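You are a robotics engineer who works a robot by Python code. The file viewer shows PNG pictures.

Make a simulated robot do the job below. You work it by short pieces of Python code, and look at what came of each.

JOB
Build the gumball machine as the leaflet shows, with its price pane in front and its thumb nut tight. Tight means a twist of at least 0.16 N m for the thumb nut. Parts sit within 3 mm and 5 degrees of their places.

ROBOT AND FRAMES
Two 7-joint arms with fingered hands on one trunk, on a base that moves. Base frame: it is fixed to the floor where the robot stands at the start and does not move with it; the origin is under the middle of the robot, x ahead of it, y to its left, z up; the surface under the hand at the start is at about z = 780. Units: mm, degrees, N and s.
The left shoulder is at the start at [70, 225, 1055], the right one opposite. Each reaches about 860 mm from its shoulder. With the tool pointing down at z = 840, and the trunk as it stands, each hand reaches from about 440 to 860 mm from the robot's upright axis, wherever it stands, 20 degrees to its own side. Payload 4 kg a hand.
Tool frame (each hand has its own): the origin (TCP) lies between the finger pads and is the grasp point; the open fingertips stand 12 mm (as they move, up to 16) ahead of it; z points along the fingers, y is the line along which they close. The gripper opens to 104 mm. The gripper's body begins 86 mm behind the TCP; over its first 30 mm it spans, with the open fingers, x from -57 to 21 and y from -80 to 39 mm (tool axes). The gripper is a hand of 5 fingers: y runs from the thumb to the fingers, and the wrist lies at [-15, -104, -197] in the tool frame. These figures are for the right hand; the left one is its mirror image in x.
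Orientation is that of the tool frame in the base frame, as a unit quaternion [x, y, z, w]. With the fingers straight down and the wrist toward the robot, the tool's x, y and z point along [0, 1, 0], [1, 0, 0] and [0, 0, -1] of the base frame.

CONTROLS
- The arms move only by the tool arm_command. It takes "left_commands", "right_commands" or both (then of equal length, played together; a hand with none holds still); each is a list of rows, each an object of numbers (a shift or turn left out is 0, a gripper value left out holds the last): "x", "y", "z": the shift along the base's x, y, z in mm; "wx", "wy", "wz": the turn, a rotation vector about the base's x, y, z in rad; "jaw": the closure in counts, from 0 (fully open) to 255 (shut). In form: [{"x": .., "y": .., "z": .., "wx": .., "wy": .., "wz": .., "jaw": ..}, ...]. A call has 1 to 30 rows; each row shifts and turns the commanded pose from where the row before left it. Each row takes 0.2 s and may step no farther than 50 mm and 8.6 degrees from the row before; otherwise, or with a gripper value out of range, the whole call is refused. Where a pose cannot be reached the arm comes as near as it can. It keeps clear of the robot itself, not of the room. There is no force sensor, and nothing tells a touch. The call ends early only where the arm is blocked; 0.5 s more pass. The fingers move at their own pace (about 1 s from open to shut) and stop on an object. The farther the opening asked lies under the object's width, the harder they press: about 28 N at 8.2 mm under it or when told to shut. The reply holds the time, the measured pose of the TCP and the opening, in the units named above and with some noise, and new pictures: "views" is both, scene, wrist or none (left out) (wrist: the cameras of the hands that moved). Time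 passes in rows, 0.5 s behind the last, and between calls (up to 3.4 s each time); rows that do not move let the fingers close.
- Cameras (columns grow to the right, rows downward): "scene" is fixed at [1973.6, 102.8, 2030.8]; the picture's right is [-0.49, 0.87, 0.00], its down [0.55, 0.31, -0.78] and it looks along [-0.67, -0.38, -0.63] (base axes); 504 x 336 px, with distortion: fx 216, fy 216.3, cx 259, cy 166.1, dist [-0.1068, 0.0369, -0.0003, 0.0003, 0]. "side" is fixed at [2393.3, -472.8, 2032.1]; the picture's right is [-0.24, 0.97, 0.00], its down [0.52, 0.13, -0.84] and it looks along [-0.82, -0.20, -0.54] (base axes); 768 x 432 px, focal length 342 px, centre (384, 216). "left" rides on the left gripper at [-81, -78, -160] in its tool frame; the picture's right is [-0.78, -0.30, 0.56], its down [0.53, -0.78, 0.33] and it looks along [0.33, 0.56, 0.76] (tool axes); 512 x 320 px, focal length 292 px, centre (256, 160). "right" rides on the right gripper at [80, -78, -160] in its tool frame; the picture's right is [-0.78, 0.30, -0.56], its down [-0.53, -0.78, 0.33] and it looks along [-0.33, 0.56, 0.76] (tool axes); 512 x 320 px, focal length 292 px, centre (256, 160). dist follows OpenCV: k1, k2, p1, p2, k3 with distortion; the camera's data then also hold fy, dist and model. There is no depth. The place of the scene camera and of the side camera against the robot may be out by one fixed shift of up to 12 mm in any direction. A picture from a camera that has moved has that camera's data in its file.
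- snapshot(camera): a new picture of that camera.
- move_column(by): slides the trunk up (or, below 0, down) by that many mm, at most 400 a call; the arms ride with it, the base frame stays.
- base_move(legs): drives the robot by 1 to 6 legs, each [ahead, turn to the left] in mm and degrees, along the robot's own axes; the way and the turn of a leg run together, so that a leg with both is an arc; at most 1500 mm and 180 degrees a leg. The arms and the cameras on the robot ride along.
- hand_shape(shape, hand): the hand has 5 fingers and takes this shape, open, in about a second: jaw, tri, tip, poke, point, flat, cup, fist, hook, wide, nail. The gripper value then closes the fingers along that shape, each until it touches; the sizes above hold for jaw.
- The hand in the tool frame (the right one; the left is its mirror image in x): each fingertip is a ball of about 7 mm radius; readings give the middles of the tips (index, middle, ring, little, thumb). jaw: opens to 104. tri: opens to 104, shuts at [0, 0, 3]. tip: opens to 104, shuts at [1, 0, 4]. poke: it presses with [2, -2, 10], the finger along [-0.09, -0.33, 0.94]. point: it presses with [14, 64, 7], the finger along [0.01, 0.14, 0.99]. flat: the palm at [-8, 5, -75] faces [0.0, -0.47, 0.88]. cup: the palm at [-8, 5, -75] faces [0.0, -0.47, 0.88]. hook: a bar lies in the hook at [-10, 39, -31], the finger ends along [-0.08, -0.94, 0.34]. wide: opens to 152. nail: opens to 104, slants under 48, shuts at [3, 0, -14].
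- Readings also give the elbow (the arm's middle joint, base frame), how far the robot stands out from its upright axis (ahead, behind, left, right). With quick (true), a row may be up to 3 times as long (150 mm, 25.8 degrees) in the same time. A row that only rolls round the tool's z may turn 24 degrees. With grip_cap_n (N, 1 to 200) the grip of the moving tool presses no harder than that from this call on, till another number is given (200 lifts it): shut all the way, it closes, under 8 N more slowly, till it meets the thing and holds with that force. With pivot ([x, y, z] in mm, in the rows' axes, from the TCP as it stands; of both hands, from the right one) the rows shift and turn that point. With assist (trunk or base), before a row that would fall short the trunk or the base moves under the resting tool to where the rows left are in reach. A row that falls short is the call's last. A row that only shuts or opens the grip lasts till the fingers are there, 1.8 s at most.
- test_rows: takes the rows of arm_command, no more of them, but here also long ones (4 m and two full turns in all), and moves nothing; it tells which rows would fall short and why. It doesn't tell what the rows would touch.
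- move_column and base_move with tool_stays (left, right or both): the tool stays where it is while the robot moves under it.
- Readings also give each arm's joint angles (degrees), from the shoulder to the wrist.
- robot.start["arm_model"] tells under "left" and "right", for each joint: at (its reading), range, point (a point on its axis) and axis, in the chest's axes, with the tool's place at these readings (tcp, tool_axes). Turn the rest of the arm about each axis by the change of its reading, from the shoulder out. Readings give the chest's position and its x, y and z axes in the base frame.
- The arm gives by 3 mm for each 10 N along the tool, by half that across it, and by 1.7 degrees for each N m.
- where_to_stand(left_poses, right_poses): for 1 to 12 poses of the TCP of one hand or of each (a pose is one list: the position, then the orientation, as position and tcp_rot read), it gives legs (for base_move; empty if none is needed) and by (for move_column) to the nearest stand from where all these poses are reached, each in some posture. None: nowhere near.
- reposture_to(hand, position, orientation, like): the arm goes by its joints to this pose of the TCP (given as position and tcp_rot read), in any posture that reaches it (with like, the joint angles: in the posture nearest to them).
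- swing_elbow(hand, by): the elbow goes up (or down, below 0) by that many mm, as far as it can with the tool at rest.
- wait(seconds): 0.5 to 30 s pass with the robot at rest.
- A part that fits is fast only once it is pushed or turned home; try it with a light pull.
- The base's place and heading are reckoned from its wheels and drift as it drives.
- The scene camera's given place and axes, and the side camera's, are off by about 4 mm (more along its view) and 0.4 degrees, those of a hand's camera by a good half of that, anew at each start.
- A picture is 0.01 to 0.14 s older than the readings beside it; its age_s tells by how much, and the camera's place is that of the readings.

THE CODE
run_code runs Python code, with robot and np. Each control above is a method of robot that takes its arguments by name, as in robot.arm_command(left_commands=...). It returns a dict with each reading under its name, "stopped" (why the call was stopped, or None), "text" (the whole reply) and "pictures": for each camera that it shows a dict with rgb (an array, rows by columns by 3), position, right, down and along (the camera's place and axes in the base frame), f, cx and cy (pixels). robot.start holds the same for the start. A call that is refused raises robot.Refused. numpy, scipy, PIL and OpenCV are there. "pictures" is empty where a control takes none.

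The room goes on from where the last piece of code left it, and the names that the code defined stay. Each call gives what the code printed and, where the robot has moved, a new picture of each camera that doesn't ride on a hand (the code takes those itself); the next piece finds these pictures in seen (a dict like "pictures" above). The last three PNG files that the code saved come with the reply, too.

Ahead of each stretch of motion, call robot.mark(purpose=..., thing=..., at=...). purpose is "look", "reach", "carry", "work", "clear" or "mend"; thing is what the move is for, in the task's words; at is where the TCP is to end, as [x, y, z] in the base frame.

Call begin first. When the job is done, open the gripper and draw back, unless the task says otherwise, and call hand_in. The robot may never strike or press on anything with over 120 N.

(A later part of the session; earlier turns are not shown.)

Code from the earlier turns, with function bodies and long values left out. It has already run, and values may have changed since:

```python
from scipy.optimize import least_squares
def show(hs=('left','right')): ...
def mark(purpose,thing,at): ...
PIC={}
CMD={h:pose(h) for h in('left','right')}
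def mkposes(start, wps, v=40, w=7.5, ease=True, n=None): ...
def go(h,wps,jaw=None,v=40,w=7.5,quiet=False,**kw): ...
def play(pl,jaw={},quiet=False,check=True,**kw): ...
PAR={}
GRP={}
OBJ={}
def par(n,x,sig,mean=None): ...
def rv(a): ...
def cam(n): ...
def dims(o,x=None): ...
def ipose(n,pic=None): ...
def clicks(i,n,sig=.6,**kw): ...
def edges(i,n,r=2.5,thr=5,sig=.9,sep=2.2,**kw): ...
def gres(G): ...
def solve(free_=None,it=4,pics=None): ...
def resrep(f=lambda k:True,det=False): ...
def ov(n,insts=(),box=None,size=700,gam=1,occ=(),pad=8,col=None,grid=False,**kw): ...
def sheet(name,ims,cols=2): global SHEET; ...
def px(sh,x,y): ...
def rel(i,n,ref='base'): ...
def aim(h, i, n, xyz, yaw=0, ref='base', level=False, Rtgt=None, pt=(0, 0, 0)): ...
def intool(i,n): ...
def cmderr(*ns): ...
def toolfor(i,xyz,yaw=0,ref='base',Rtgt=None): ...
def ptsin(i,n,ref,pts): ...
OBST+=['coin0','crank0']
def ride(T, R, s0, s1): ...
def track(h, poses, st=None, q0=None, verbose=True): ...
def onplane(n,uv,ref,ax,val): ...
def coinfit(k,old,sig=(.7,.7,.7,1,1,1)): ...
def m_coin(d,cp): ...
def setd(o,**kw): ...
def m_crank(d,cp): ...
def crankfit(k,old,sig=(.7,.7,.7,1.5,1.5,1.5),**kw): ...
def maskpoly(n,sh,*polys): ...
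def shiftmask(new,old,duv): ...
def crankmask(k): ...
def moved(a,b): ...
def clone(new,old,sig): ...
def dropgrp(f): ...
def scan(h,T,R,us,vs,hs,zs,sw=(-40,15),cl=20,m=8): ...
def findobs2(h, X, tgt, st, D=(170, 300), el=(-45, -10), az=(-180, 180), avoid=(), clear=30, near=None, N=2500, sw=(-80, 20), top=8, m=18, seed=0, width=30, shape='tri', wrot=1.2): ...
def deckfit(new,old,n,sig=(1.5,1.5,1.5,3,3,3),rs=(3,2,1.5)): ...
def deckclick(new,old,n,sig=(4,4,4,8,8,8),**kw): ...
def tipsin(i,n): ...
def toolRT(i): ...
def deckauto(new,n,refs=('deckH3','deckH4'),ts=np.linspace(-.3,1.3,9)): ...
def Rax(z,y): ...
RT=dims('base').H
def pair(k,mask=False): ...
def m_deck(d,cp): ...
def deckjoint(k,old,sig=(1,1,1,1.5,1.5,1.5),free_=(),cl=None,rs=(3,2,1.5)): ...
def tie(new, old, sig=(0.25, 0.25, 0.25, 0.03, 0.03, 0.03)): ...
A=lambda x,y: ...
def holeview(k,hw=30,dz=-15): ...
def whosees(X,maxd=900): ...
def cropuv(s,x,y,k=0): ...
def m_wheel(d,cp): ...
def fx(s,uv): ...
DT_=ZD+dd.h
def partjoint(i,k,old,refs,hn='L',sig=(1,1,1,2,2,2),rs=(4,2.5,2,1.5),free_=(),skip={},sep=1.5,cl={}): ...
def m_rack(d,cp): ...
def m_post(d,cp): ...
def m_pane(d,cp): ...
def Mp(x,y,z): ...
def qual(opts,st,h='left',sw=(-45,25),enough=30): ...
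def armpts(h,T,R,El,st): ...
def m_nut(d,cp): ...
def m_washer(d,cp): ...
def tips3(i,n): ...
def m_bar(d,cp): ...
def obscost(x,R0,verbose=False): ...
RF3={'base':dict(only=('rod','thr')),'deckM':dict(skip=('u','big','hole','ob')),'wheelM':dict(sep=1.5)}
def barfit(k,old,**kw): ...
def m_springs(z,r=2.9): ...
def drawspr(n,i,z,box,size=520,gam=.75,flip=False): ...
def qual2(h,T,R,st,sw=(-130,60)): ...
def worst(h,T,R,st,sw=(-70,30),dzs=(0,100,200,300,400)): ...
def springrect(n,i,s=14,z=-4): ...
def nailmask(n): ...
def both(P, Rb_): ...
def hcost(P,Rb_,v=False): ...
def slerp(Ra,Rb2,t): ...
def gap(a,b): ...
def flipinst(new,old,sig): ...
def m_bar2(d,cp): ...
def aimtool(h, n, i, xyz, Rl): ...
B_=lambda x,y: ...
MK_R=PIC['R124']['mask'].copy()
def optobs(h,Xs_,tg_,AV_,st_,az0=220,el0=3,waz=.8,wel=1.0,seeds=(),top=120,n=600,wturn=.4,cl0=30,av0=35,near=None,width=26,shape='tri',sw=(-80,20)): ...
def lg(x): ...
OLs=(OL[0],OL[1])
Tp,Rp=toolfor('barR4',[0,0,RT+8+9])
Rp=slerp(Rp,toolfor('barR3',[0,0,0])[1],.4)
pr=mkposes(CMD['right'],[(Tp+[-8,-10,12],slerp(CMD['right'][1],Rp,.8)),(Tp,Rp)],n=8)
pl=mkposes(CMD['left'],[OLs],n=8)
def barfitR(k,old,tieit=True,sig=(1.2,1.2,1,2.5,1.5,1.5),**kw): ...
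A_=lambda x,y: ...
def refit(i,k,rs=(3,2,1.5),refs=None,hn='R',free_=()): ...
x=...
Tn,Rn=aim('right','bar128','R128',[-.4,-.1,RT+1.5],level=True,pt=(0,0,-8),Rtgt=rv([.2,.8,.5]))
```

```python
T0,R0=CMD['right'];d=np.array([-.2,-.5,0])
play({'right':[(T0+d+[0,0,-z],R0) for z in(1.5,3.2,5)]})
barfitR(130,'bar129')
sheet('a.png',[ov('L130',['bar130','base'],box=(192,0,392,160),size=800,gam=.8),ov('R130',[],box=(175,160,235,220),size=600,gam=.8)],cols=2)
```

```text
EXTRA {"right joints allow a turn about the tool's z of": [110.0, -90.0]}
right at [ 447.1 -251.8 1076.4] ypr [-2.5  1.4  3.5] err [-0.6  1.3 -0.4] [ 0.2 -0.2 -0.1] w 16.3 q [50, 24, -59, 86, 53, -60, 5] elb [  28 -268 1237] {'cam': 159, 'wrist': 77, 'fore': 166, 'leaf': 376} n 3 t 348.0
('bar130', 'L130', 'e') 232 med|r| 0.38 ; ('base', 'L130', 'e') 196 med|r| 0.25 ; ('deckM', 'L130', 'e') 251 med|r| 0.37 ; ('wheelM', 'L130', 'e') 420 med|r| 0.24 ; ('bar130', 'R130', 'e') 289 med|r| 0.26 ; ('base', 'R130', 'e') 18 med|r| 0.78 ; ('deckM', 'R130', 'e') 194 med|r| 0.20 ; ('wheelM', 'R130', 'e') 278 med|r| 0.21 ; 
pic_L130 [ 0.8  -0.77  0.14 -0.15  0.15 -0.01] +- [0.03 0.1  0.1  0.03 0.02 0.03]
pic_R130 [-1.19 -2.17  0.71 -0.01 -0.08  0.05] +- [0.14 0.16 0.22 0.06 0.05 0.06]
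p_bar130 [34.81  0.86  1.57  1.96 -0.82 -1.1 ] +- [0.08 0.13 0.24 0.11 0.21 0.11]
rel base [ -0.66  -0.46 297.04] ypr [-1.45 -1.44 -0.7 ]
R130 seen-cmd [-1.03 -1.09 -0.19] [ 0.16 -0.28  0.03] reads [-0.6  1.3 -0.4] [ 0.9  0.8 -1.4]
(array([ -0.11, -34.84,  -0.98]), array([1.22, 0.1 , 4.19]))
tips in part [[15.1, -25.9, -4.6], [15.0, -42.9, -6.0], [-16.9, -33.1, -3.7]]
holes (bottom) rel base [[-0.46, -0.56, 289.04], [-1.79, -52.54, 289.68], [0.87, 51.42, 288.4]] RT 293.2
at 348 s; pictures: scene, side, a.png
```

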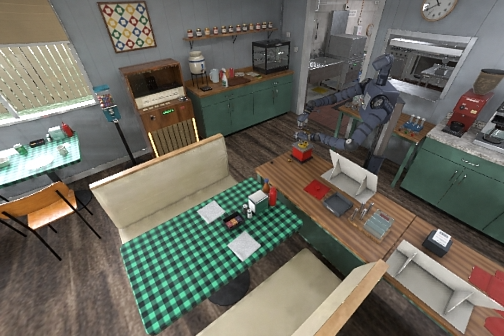

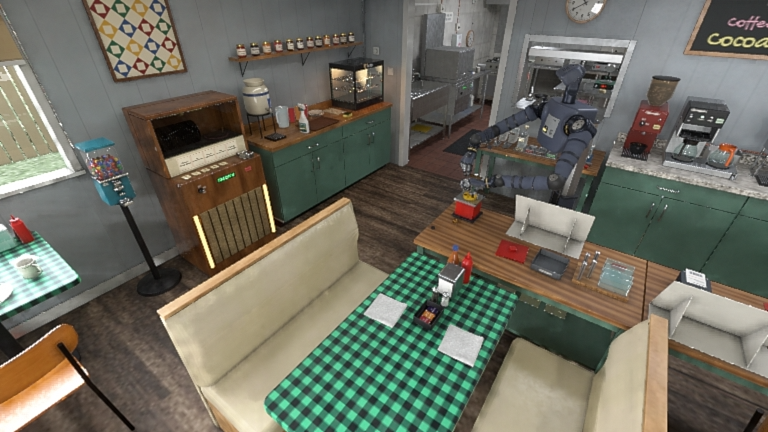

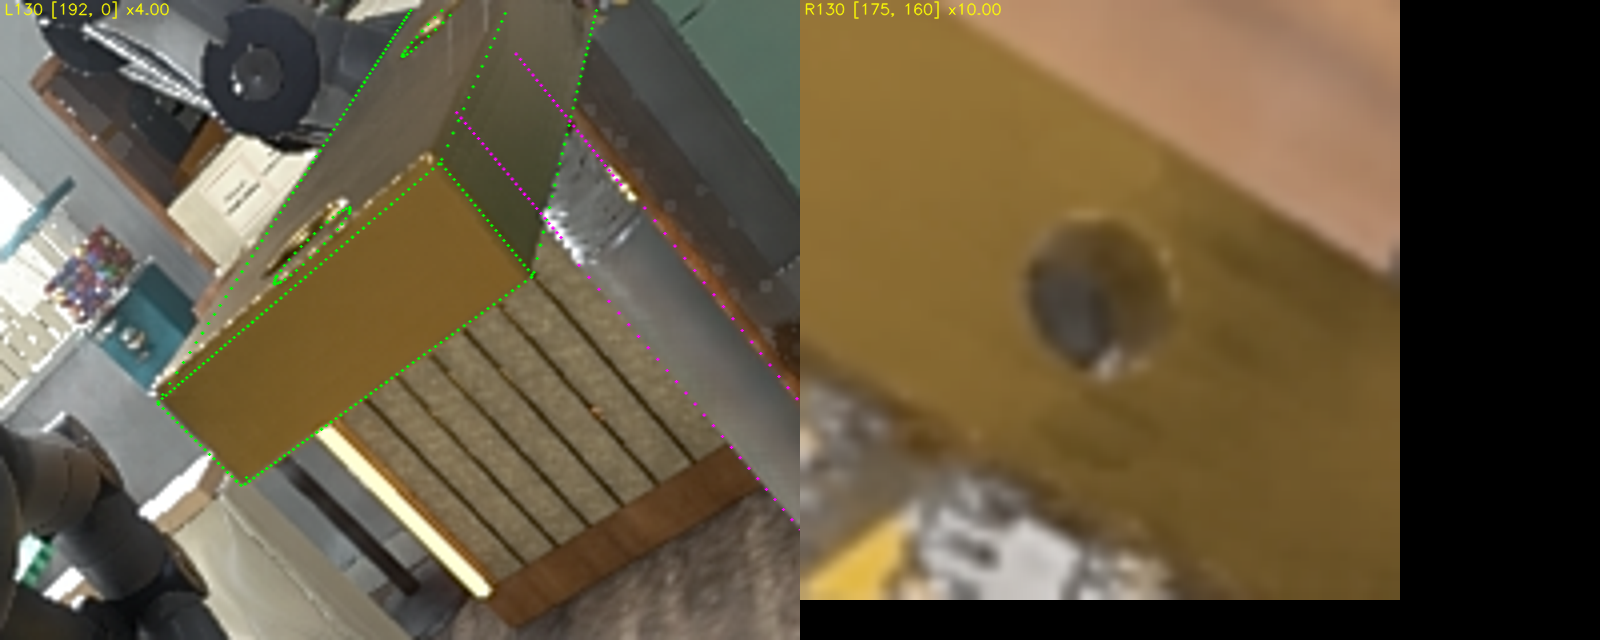

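```python
T0,R0=CMD['right'];d=np.array([.3,.4,0])
play({'right':[(T0+d+[0,0,-z],R0) for z in(3,8,12,15,18,21)]})
barfitR(131,'bar130',sig=(1.2,1.2,1.5,2.5,2.5,2.5),rs=(8,5,3,2,1.5))
sheet('a.png',[ov('L131',['bar131','base'],box=(192,0,512,320),size=700,gam=.8),ov('R131',['bar131','base'],box=(90,110,300,270),size=800,gam=.8,only=('ho','hL','hR','o','thr'))],cols=2)
```

```text
EXTRA {"right joints allow a turn about the tool's z of": [120.0, -80.0]}
right at [ 447.5 -251.7 1058. ] ypr [-2.4  1.4  3.3] err [-0.5  1.   2.2] [ 0.  -0.2  0. ] w 16.3 q [49, 23, -59, 85, 52, -57, 4] elb [  26 -265 1228] {'cam': 143, 'wrist': 62, 'fore': 151, 'leaf': 367} n 6 t 349.5
('bar131', 'L131', 'e') 188 med|r| 0.73 ; ('base', 'L131', 'e') 179 med|r| 0.30 ; ('deckM', 'L131', 'e') 252 med|r| 0.35 ; ('wheelM', 'L131', 'e') 422 med|r| 0.24 ; ('bar131', 'R131', 'e') 148 med|r| 0.59 ; ('base', 'R131', 'e') 22 med|r| 0.72 ; ('deckM', 'R131', 'e') 192 med|r| 0.17 ; ('wheelM', 'R131', 'e') 269 med|r| 0.20 ; 
pic_L131 [ 0.75 -0.76  0.25 -0.15  0.12 -0.01] +- [0.03 0.1  0.1  0.03 0.02 0.03]
pic_R131 [-0.02 -0.61  0.07 -0.05  0.01 -0.  ] +- [0.13 0.14 0.23 0.06 0.05 0.06]
p_bar131 [35.24  1.09  2.11 -1.06 -7.05 -0.02] +- [0.1  0.12 0.25 0.1  0.35 0.12]
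rel base [  0.12   1.66 276.87] ypr [-0.83 -8.45 -0.75]
R131 seen-cmd [-0.75  0.15  1.28] [-0.03 -0.19  0.  ] reads [-0.5  1.   2.2] [-1.   0.5  0.2]
(array([ -0.71, -35.31,  -0.28]), array([ 0.68, -7.  ,  4.11]))
tips in part [[14.0, -26.5, -5.8], [13.6, -43.5, -7.1], [-17.7, -33.4, -0.9]]
holes (bottom) rel base [[1.3, 1.54, 268.96], [0.45, -50.45, 269.63], [2.15, 53.53, 268.29]] RT 293.2
at 350 s; pictures: scene, side, a.png
```

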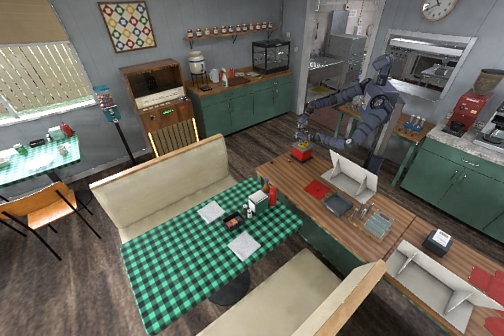

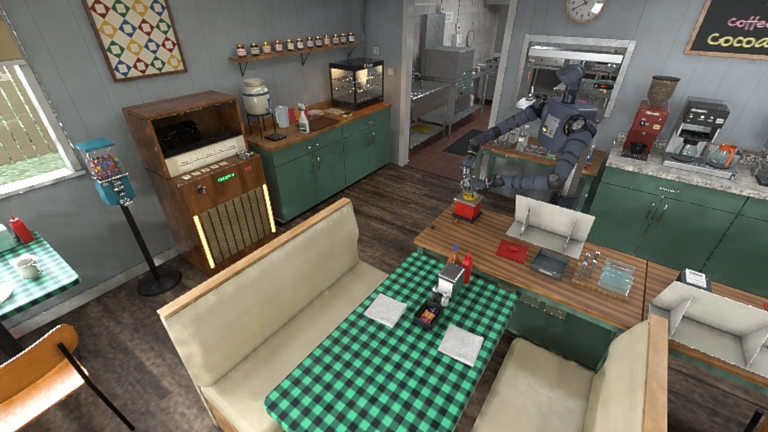

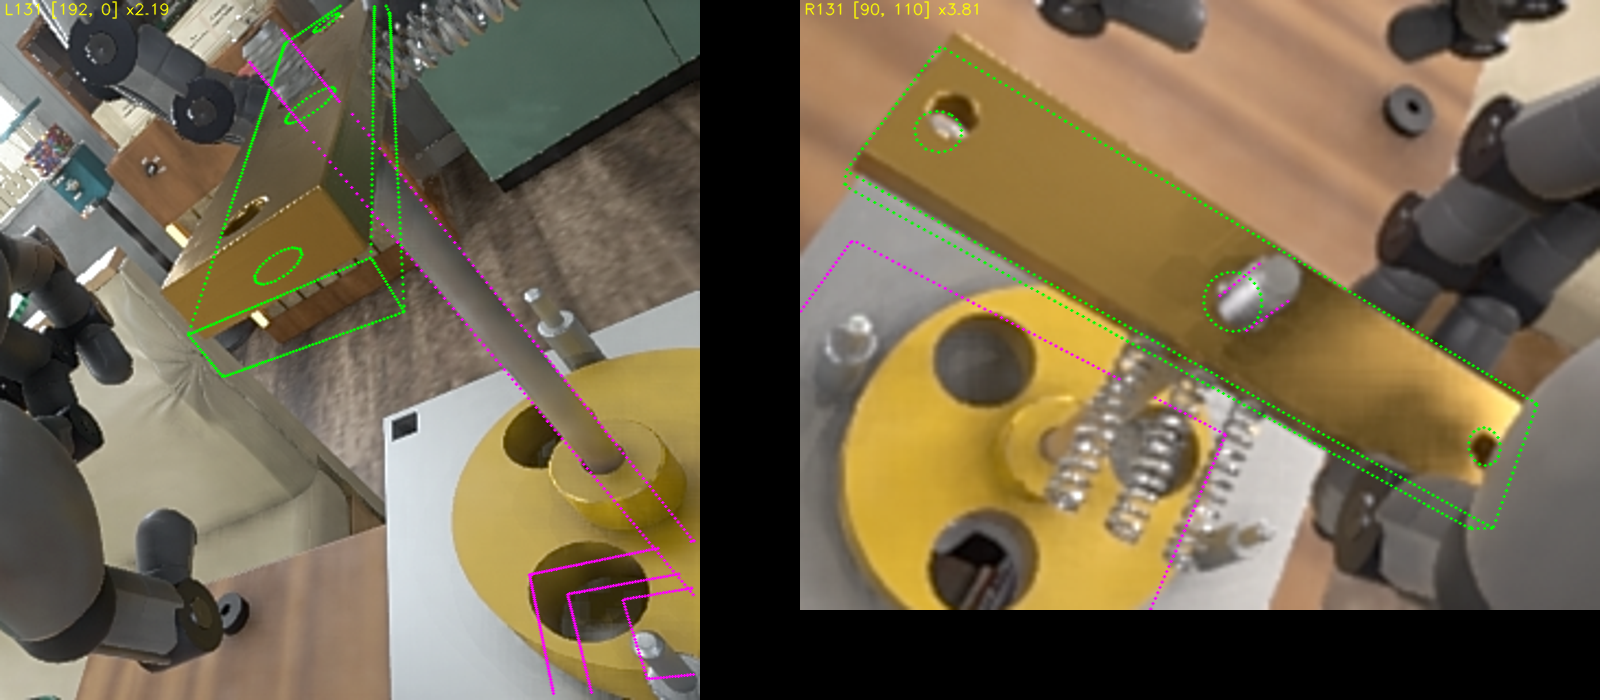

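```python
A_=lambda x,y:px('a',x,y)
def anchor(i,k,cl,hn='R',sig=(3,3,3,8,8,8),**kw):
    dropgrp(lambda q:q[0]==i)
    for n,c in cl.items(): clicks(i,n,**c)
    x=PAR['p_'+i]['x'];x0=x.copy()
    def f(y): x[:]=y;return np.r_[np.concatenate([gres(GRP[(i,n,'c')]) for n in cl]),(y-x0)/np.array(sig)*.3]
    x[:]=least_squares(f,x.copy()).x;par('p_'+i,x.copy(),sig);print('click res',[gres(GRP[(i,n,'c')]).round(1) for n in cl]);refit(i,k,hn=hn,**kw)
anchor('bar131',131,{'L131':dict(tFL=A_(320,187),bFL=A_(371,247),tBL=A_(163,288),bBL=A_(213,340),hL=A_(243,215)),'R131':dict(hL=A_(950,113),tBL=A_(953,33),tFL=A_(862,153),hR=A_(1484,448))})
print(ptsin('bar131','R131','base',[(0,0,-8),(0,0,0),(0,-52,-8),(0,52,-8)]).tolist(),RT);tips3('bar131','R131')
sheet('a.png',[ov('L131',['bar131','base'],box=(242,0,422,180),size=700,gam=.8,only=('ho','hL','o','thr','rod'),occ=['deckM','bar131']),ov('R131',['bar131'],box=(90,110,300,270),size=800,gam=.8)],cols=2)
```

```text
click res [array([ 1.7, -0.9, -0.4, -2.3, -0.5,  3.7, -4.2, -0.1,  1.5,  1.3]), array([ 0.9,  1.7,  0.3,  0.5, -0.6,  0.1,  0.9,  1.4])]
('base', 'L131', 'e') 187 med|r| 0.27 ; ('deckM', 'L131', 'e') 252 med|r| 0.34 ; ('wheelM', 'L131', 'e') 421 med|r| 0.24 ; ('base', 'R131', 'e') 20 med|r| 0.72 ; ('deckM', 'R131', 'e') 196 med|r| 0.16 ; ('wheelM', 'R131', 'e') 273 med|r| 0.23 ; ('bar131', 'L131', 'c') 10 med|r| 1.52 ; ('bar131', 'R131', 'c') 8 med|r| 0.53 ; ('bar131', 'L131', 'e') 317 med|r| 0.53 ; ('bar131', 'R131', 'e') 273 med|r| 0.23 ; 
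rel base [ -0.33   0.32 279.95] ypr [-1.09 -0.53  3.68] in tool [ -0.57 -34.42  -0.64] [ 0.89  1.01 -0.27]
R131 seen-cmd [-1.17 -0.17  1.43] [ 0.1  -0.34 -0.01] reads [-0.5  1.   2.2] [-1.   0.5  0.2]
[[-0.24, 0.83, 271.97], [-0.33, 0.32, 279.95], [-1.2, -51.05, 268.63], [0.71, 52.72, 275.3]] 293.21376092954625
tips in part [[14.8, -25.9, -4.7], [14.5, -42.9, -4.7], [-17.3, -32.8, -3.7]]
at 350 s; pictures: a.png
```

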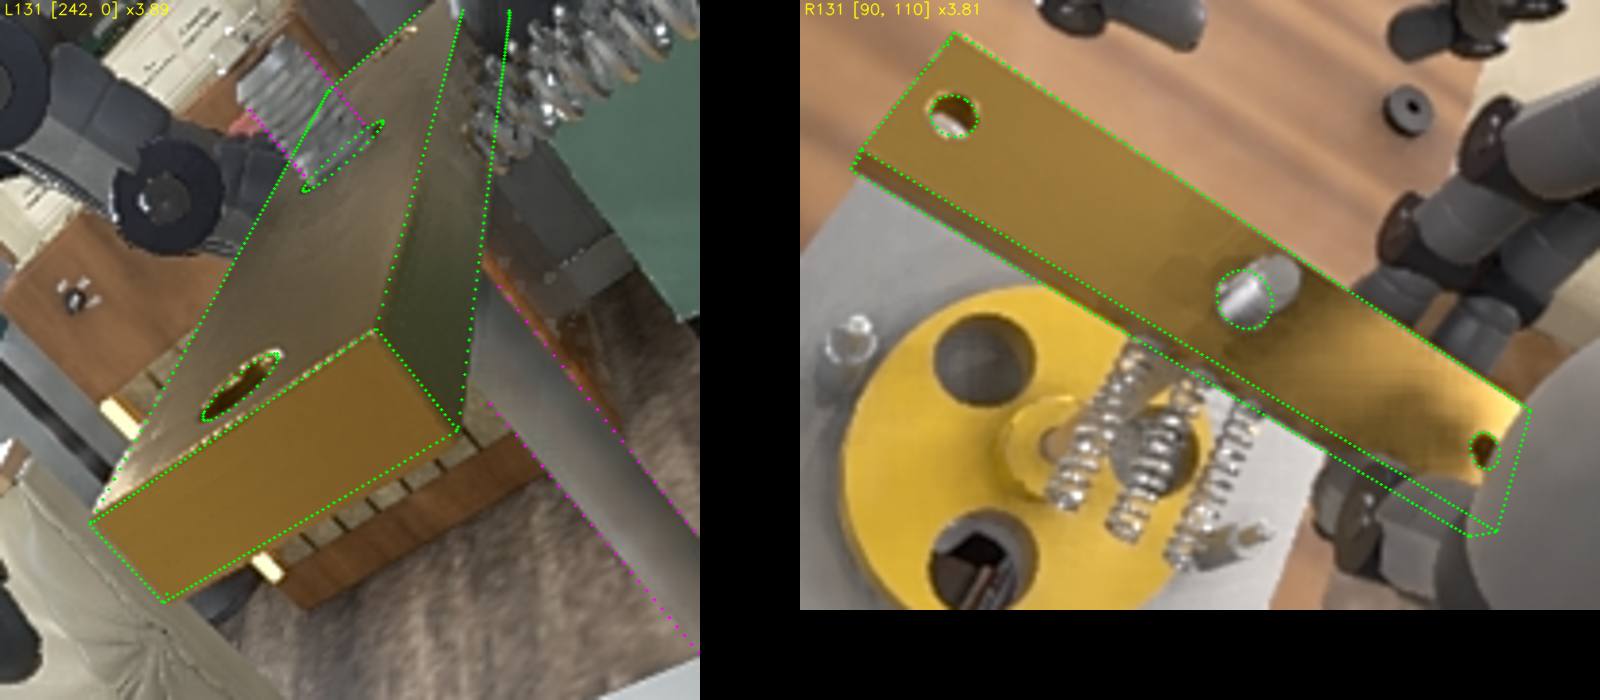

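```python
T0,R0=CMD['right']
play({'right':[(T0+d,R0) for d in np.array([(0.1,-.4,3.2),(.4,-1.1,3.2),(.4,-1.1,1),(.4,-1.1,-1.5)])]})
barfitR(132,'bar131',sig=(1.2,1.2,1.5,2.5,2.5,3),rs=(3,2))
sheet('a.png',[ov('L132',['bar132','base'],box=(242,0,422,180),size=700,gam=.8,only=('ho','hL','o','thr','rod'),occ=['deckM','bar132']),ov('R132',['bar132'],box=(90,110,300,270),size=800,gam=.8)],cols=2)
```

```text
EXTRA {"right joints allow a turn about the tool's z of": [130.0, -80.0]}
right at [ 446.4 -253.6 1052.9] ypr [-2.4  1.4  3.3] err [-1.9  0.1 -1.4] [ 0.  -0.2  0. ] w 16.3 q [48, 23, -59, 84, 52, -57, 4] elb [  26 -265 1228] {'cam': 139, 'wrist': 60, 'fore': 148, 'leaf': 366} n 4 t 350.6
('bar132', 'L132', 'e') 132 med|r| 0.83 ; ('base', 'L132', 'e') 182 med|r| 0.34 ; ('deckM', 'L132', 'e') 252 med|r| 0.37 ; ('wheelM', 'L132', 'e') 413 med|r| 0.24 ; ('bar132', 'R132', 'e') 120 med|r| 0.58 ; ('base', 'R132', 'e') 26 med|r| 0.61 ; ('deckM', 'R132', 'e') 195 med|r| 0.15 ; ('wheelM', 'R132', 'e') 277 med|r| 0.21 ; 
pic_L132 [ 0.73 -0.69  0.25 -0.16  0.11 -0.  ] +- [0.03 0.1  0.11 0.03 0.02 0.03]
pic_R132 [-0.67 -0.48  1.01 -0.04  0.09  0.03] +- [0.14 0.14 0.23 0.06 0.06 0.06]
p_bar132 [34.33  1.19  0.03  1.09 -0.54 -0.73] +- [0.1  0.14 0.26 0.13 0.37 0.15]
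rel base [ -0.44  -1.14 276.73] ypr [-2.12 -0.84  2.9 ]
R132 seen-cmd [-1.78 -0.5   0.58] [ 0.03 -0.16  0.08] reads [-1.9  0.1 -1.4] [-0.3 -0.2  0.5]
(array([  0.  , -34.35,  -0.25]), array([1.98, 0.47, 0.45]))
tips in part [[15.1, -25.5, -4.4], [15.2, -42.5, -4.6], [-16.8, -33.0, -3.2]]
holes (bottom) rel base [[-0.31, -0.74, 268.75], [-2.19, -52.64, 266.11], [1.58, 51.16, 271.38]] RT 293.2
at 351 s; pictures: scene, side, a.png
```

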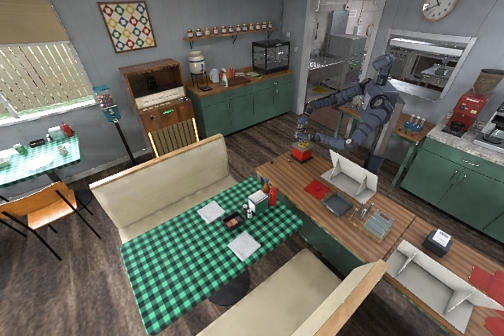

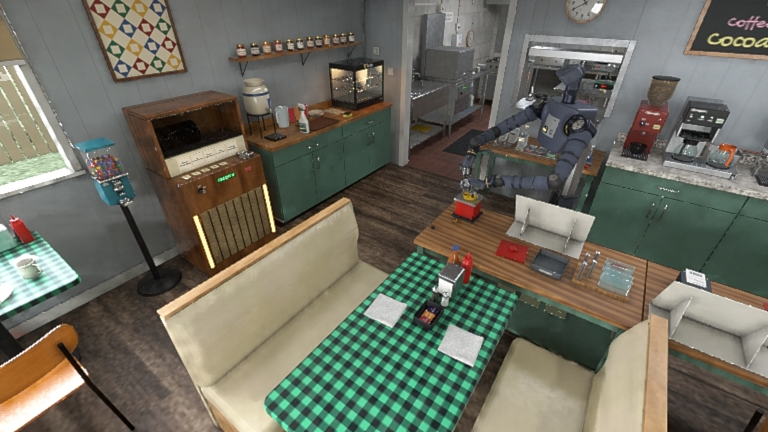

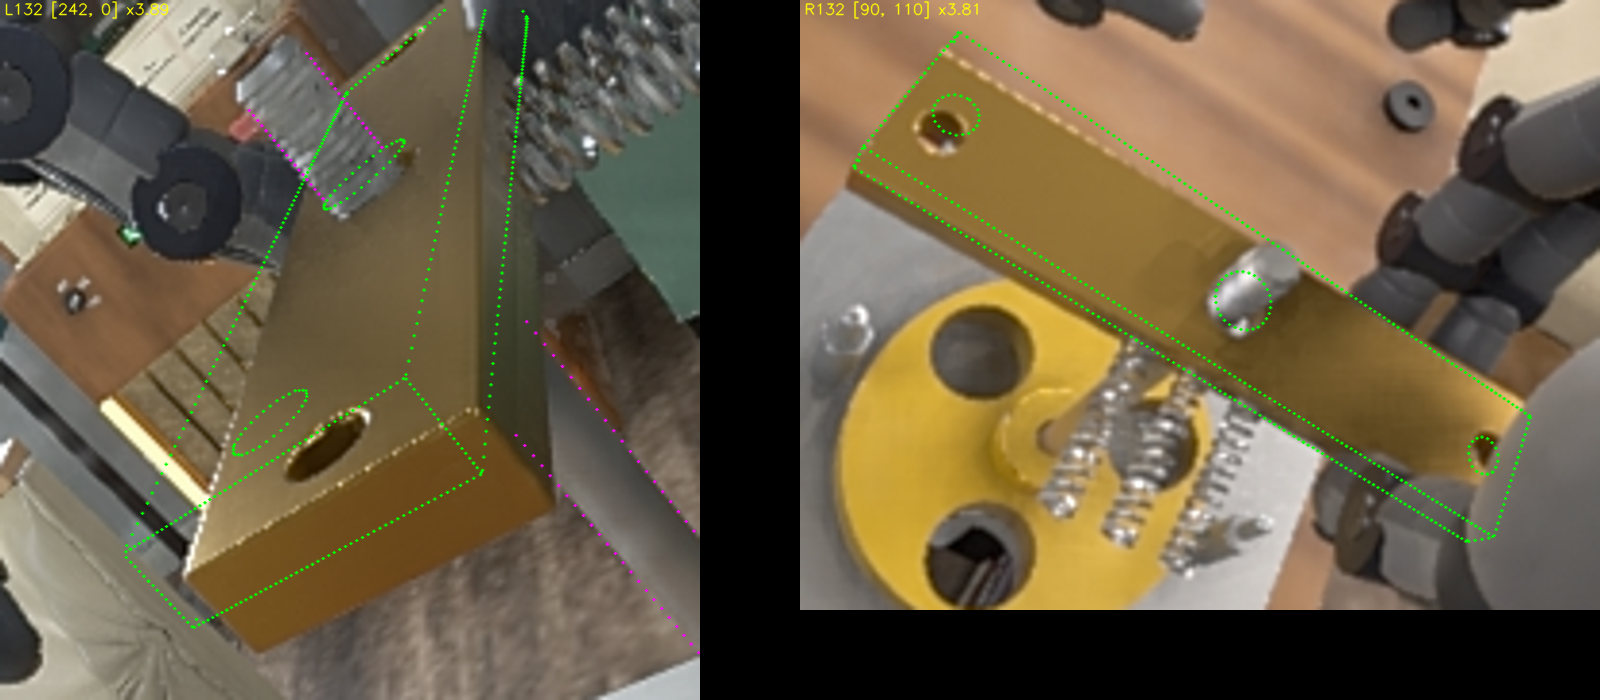

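```python
import inspect,time
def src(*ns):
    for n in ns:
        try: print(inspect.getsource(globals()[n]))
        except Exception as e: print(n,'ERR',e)
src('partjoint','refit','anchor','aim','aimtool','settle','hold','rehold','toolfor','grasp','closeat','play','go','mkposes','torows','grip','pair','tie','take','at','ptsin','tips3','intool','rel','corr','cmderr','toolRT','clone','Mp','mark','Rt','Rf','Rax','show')
```

```text
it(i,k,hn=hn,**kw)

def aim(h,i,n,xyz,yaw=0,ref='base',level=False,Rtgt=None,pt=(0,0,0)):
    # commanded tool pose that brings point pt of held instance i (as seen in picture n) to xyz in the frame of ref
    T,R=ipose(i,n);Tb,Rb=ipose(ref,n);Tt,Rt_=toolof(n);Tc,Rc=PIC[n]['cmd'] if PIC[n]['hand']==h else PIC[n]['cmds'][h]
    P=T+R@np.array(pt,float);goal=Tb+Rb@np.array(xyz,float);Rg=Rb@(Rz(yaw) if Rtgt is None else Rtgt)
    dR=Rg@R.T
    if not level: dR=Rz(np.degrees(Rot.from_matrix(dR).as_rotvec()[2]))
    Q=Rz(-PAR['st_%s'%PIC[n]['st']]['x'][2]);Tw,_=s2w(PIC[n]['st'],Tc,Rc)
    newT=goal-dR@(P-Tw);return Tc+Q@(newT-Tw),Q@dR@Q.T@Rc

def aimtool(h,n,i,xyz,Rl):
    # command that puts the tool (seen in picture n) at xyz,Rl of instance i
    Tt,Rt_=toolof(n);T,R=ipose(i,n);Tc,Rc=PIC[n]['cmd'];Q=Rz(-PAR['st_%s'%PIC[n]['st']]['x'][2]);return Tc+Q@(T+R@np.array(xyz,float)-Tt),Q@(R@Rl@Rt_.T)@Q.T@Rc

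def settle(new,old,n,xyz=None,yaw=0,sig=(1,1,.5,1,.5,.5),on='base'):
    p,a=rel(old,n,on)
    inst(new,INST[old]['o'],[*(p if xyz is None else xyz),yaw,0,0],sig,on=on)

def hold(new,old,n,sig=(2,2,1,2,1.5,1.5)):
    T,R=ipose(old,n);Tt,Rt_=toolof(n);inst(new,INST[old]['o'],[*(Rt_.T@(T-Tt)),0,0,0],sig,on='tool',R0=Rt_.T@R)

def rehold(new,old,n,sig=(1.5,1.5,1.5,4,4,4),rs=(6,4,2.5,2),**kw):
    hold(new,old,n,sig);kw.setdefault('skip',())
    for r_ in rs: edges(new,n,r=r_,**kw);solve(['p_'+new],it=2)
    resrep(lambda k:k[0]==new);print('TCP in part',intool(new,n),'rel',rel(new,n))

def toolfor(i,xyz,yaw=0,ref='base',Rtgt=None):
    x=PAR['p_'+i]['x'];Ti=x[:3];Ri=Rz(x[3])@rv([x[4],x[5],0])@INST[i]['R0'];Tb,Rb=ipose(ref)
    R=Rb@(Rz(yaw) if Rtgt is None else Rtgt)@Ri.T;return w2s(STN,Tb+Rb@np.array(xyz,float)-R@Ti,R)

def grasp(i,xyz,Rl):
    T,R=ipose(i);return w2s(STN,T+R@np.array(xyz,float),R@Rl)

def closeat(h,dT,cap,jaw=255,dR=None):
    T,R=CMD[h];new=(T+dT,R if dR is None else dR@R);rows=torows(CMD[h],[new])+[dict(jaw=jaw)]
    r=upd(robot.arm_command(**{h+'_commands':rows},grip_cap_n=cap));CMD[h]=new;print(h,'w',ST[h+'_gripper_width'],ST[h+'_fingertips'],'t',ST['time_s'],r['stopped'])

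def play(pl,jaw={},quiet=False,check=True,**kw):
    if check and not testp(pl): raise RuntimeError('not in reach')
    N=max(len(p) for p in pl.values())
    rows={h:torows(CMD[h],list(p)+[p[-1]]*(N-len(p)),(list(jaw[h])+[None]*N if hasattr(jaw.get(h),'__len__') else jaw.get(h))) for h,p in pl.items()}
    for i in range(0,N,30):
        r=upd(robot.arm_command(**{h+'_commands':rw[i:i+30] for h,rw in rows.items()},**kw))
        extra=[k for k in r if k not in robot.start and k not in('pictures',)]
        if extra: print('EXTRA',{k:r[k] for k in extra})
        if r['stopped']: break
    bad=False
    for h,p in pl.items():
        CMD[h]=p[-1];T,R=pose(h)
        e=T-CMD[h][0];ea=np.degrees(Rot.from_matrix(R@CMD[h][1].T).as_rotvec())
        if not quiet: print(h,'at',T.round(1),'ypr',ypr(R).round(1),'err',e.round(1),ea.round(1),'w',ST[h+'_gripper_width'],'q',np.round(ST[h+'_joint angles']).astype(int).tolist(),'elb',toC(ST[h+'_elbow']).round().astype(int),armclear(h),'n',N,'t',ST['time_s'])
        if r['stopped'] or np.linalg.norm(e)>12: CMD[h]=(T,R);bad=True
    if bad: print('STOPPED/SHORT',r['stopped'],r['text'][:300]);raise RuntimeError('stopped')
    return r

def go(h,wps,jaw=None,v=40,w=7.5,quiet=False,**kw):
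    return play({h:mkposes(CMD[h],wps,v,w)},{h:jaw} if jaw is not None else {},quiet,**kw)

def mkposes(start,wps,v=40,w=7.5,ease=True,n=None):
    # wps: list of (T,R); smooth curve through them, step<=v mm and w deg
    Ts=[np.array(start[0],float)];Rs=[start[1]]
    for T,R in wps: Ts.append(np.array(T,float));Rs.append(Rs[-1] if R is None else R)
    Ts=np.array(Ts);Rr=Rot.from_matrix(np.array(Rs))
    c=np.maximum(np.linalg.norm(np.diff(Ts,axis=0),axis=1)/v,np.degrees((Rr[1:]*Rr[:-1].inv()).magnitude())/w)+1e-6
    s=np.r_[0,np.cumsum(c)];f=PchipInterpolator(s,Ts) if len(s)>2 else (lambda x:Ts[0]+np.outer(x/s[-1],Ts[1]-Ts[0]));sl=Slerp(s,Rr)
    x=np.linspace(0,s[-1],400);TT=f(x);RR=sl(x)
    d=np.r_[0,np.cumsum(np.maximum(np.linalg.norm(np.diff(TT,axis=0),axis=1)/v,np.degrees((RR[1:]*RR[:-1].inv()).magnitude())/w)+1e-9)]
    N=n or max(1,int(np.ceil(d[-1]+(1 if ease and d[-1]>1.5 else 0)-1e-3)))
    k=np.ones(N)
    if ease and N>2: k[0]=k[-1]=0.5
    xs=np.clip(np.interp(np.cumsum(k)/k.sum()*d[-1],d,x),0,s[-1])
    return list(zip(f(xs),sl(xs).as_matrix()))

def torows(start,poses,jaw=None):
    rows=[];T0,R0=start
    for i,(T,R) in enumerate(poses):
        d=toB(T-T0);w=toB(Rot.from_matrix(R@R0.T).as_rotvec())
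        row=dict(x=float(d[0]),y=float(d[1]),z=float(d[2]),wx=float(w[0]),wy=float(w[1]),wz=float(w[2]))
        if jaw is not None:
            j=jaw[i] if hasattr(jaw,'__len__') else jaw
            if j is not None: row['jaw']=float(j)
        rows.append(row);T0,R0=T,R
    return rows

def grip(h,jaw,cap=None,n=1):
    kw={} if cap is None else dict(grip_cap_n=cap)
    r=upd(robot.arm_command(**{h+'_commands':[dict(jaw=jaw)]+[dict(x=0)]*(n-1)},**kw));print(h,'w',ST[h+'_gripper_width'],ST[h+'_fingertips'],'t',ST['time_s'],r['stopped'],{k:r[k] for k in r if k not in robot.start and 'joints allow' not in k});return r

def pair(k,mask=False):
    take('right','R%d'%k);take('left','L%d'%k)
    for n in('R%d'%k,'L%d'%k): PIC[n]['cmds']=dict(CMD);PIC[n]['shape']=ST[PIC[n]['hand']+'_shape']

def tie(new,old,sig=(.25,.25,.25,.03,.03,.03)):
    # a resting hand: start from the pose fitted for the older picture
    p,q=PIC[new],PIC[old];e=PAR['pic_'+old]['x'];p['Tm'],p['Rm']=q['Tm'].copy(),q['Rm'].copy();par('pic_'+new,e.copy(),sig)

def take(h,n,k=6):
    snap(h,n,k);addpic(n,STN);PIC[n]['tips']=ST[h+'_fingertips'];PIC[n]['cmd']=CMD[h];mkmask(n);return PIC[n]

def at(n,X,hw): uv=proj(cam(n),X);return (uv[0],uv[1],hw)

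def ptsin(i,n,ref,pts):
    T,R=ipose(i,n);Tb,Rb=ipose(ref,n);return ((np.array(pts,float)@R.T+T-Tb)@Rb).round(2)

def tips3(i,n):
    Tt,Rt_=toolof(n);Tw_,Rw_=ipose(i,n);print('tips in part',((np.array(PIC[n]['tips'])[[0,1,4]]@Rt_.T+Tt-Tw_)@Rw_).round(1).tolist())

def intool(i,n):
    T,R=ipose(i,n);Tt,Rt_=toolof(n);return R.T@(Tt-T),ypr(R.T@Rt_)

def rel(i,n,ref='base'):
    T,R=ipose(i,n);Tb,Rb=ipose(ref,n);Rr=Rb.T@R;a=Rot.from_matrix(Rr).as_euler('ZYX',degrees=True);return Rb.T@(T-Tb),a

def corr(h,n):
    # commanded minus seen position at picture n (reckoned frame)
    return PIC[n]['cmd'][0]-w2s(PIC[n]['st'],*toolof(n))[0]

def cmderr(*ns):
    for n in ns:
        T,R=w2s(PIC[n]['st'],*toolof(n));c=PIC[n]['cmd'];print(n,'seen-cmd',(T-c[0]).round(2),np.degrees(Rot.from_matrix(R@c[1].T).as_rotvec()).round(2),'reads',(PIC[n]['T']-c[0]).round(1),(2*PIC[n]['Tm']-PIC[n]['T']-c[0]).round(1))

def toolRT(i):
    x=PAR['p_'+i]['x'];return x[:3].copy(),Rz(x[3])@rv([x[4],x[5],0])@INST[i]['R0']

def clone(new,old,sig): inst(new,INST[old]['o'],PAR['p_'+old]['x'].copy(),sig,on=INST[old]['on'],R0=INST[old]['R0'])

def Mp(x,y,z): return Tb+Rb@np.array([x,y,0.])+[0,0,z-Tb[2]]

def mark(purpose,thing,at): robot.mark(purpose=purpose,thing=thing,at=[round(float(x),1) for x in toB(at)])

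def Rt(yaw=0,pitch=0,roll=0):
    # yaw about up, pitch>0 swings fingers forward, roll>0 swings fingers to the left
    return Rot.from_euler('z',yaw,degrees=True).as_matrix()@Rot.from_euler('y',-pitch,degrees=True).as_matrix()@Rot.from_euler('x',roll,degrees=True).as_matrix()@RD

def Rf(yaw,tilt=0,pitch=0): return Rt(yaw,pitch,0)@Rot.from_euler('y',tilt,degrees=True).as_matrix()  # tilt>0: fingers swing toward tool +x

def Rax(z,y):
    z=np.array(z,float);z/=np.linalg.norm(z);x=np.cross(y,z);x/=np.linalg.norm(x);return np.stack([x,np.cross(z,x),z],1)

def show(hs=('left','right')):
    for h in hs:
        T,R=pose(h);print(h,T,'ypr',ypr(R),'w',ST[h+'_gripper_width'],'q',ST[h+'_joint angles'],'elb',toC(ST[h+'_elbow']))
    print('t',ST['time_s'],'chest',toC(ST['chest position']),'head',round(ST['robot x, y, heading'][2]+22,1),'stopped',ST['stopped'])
at 351 s; pictures: none, as the robot has not moved
```

```python
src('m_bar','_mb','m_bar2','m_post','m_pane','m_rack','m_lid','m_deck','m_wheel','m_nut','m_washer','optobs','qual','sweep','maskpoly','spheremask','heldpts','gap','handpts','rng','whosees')
for o in OBJ: print(o,OBJ[o]['fn'].__name__,{k:round(float(v),2) for k,v in dims(o).items()})
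print(RF3)
```

```text
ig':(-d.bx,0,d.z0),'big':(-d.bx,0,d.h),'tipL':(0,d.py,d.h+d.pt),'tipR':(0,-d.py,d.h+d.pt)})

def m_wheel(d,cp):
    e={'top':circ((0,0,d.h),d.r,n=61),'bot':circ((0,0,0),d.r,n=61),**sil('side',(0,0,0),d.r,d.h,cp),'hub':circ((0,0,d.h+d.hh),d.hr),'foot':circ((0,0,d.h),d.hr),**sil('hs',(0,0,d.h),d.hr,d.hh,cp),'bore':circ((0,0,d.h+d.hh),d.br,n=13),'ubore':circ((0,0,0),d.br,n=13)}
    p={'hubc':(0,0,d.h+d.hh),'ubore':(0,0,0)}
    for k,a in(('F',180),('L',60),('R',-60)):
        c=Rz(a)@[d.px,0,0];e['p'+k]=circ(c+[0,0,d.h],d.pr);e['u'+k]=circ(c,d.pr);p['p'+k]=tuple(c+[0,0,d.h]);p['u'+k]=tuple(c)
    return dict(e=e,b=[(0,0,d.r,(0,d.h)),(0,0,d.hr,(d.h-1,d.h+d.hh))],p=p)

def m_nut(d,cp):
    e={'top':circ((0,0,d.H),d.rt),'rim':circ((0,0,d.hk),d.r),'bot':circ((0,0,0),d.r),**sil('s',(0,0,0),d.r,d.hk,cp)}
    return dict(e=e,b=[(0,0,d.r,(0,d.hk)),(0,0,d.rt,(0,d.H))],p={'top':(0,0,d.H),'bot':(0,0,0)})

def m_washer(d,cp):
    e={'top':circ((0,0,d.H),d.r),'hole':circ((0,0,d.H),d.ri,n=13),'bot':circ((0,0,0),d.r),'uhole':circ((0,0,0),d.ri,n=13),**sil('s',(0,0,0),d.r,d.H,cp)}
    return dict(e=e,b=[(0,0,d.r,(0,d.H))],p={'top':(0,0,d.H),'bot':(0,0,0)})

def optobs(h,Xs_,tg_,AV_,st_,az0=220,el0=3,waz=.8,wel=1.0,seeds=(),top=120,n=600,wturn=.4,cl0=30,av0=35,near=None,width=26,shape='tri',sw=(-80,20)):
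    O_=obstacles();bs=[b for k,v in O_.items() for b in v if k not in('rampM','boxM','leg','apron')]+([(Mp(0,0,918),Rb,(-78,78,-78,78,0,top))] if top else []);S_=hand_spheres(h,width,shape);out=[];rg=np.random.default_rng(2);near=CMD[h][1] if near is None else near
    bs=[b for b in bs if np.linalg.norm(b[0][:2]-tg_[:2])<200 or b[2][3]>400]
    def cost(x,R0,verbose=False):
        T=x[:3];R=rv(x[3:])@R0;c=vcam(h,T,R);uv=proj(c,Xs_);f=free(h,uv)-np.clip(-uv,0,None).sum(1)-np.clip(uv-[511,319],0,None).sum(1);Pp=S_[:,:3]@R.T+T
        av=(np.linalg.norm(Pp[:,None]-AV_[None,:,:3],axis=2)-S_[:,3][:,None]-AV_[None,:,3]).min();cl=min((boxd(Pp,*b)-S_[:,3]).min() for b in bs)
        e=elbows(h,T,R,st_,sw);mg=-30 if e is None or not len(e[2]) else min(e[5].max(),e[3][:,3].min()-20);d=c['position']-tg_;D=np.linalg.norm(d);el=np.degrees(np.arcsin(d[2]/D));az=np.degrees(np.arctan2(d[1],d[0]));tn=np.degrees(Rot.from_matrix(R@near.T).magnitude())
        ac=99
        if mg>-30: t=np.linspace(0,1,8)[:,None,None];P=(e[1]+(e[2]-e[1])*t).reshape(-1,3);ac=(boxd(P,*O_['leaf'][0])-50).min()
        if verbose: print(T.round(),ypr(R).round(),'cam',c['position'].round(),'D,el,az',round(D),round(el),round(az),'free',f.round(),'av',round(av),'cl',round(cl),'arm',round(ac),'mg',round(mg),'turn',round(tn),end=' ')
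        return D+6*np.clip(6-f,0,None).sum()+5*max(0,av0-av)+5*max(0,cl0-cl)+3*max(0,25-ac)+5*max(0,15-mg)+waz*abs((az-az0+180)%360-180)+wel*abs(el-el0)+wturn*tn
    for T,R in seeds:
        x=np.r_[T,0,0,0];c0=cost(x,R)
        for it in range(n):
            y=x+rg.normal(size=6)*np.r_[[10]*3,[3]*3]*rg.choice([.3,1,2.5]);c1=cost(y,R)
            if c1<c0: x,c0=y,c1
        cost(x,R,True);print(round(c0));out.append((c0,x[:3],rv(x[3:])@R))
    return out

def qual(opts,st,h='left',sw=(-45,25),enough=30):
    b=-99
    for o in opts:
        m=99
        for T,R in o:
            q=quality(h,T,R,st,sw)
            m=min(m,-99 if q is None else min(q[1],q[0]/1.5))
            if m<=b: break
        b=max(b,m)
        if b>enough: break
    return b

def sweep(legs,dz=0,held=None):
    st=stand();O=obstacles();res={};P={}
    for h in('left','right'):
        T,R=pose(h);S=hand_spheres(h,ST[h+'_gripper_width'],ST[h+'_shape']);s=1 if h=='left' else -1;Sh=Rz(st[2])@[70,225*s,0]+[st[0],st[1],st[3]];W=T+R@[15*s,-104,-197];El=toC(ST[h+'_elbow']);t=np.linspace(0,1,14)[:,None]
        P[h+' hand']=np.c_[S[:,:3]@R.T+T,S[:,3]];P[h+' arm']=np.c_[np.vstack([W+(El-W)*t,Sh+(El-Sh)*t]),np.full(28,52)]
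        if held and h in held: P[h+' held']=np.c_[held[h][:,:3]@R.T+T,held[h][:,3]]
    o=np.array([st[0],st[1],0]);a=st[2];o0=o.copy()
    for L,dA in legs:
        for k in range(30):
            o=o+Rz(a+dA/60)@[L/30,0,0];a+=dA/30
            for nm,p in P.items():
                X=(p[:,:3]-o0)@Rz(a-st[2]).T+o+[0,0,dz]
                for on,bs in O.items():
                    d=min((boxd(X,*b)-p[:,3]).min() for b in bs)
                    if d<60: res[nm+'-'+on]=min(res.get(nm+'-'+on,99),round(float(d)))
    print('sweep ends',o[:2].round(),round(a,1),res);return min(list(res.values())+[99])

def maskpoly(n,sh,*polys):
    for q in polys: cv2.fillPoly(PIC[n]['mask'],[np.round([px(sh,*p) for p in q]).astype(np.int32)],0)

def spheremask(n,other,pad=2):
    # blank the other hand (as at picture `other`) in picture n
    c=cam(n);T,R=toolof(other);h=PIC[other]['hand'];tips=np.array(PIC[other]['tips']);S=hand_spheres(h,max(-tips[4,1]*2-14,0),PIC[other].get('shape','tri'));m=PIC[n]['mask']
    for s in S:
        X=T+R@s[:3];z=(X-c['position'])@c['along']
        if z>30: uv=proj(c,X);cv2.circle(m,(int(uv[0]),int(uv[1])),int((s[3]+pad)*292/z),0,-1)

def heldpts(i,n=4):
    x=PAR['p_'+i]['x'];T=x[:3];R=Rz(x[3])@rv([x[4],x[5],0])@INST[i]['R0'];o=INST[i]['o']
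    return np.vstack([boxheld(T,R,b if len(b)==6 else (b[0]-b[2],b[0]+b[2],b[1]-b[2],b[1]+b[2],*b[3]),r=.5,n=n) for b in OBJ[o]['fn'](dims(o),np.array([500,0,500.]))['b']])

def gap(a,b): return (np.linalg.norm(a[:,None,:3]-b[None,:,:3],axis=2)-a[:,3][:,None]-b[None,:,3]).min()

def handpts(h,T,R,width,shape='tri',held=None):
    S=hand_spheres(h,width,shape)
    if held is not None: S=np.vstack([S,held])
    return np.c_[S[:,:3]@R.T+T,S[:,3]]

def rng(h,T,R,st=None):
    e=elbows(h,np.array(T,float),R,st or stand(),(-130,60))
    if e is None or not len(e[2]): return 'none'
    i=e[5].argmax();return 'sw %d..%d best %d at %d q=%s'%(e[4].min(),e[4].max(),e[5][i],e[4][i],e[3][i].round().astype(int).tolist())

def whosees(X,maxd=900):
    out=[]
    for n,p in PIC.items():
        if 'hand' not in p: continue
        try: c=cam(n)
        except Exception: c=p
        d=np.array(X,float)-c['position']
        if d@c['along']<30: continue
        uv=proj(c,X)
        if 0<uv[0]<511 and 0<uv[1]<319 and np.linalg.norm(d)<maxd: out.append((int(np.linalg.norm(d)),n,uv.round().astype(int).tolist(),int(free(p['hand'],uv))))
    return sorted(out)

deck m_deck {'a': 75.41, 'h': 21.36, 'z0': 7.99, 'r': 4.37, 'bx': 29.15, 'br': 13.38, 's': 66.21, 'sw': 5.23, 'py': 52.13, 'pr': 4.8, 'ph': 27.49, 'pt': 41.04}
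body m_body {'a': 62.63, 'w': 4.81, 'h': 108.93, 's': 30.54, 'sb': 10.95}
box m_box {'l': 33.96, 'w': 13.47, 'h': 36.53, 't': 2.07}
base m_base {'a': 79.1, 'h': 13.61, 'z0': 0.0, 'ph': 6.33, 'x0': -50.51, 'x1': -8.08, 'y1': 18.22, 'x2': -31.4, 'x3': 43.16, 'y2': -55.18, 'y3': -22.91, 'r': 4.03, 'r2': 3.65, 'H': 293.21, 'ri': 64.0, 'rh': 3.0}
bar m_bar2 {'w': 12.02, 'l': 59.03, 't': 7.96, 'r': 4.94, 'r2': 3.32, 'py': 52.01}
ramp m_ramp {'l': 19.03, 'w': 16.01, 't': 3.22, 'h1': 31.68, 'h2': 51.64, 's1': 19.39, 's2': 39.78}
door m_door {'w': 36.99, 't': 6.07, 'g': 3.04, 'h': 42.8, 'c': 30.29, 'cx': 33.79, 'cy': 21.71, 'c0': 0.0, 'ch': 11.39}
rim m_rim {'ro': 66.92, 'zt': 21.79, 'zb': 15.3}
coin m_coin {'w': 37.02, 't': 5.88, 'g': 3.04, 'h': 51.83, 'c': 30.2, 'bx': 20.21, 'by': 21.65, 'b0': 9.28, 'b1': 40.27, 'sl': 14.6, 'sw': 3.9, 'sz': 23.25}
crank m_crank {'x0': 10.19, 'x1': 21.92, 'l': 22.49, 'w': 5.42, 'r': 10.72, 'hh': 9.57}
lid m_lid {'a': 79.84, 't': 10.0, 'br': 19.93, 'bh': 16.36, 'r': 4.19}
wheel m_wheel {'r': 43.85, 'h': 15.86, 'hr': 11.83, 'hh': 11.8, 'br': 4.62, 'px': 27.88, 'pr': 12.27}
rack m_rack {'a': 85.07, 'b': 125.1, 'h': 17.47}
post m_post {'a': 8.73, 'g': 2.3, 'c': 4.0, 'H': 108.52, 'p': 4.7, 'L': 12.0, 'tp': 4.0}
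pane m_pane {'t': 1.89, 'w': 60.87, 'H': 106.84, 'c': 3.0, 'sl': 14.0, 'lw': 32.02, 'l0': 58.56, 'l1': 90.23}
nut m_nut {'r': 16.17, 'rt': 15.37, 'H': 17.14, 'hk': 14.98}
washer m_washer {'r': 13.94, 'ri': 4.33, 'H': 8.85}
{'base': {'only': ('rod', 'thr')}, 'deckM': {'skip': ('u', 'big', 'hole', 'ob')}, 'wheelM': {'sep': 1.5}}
at 351 s; pictures: none, as the robot has not moved
```

```python
dropgrp(lambda k:k[0]=='bar132')
clone('bar132','bar130',(2,2,2,4,4,4))
sheet('a.png',[ov('R132',['bar132','deckM'],(0,0,512,320),900,gam=.8),ov('L132',['bar132','deckM'],(0,0,512,320),900,gam=.8)],1)
sheet('b.png',[ov('R132',['bar132'],None,700,gam=.8,pad=20),ov('L132',['bar132'],None,700,gam=.8,pad=20)],2)
show()
```

```text
left [ 547.33 -222.03 1002.3 ] ypr [-78.57  31.97   6.87] w 43.7 q [39.6, 32.8, -72.6, 84.9, -24.7, -25.6, 76.3] elb [ 532.38  259.96 1210.9 ]
right [ 446.42 -253.64 1052.9 ] ypr [-2.38  1.44  3.3 ] w 16.3 q [48.5, 23.0, -59.3, 84.2, 52.4, -57.0, 3.7] elb [  26.3  -265.05 1228.  ]
t 350.6 chest [  72.03  193.04 1427.4 ] head -48.0 stopped None
at 351 s; pictures: a.png, b.png
```

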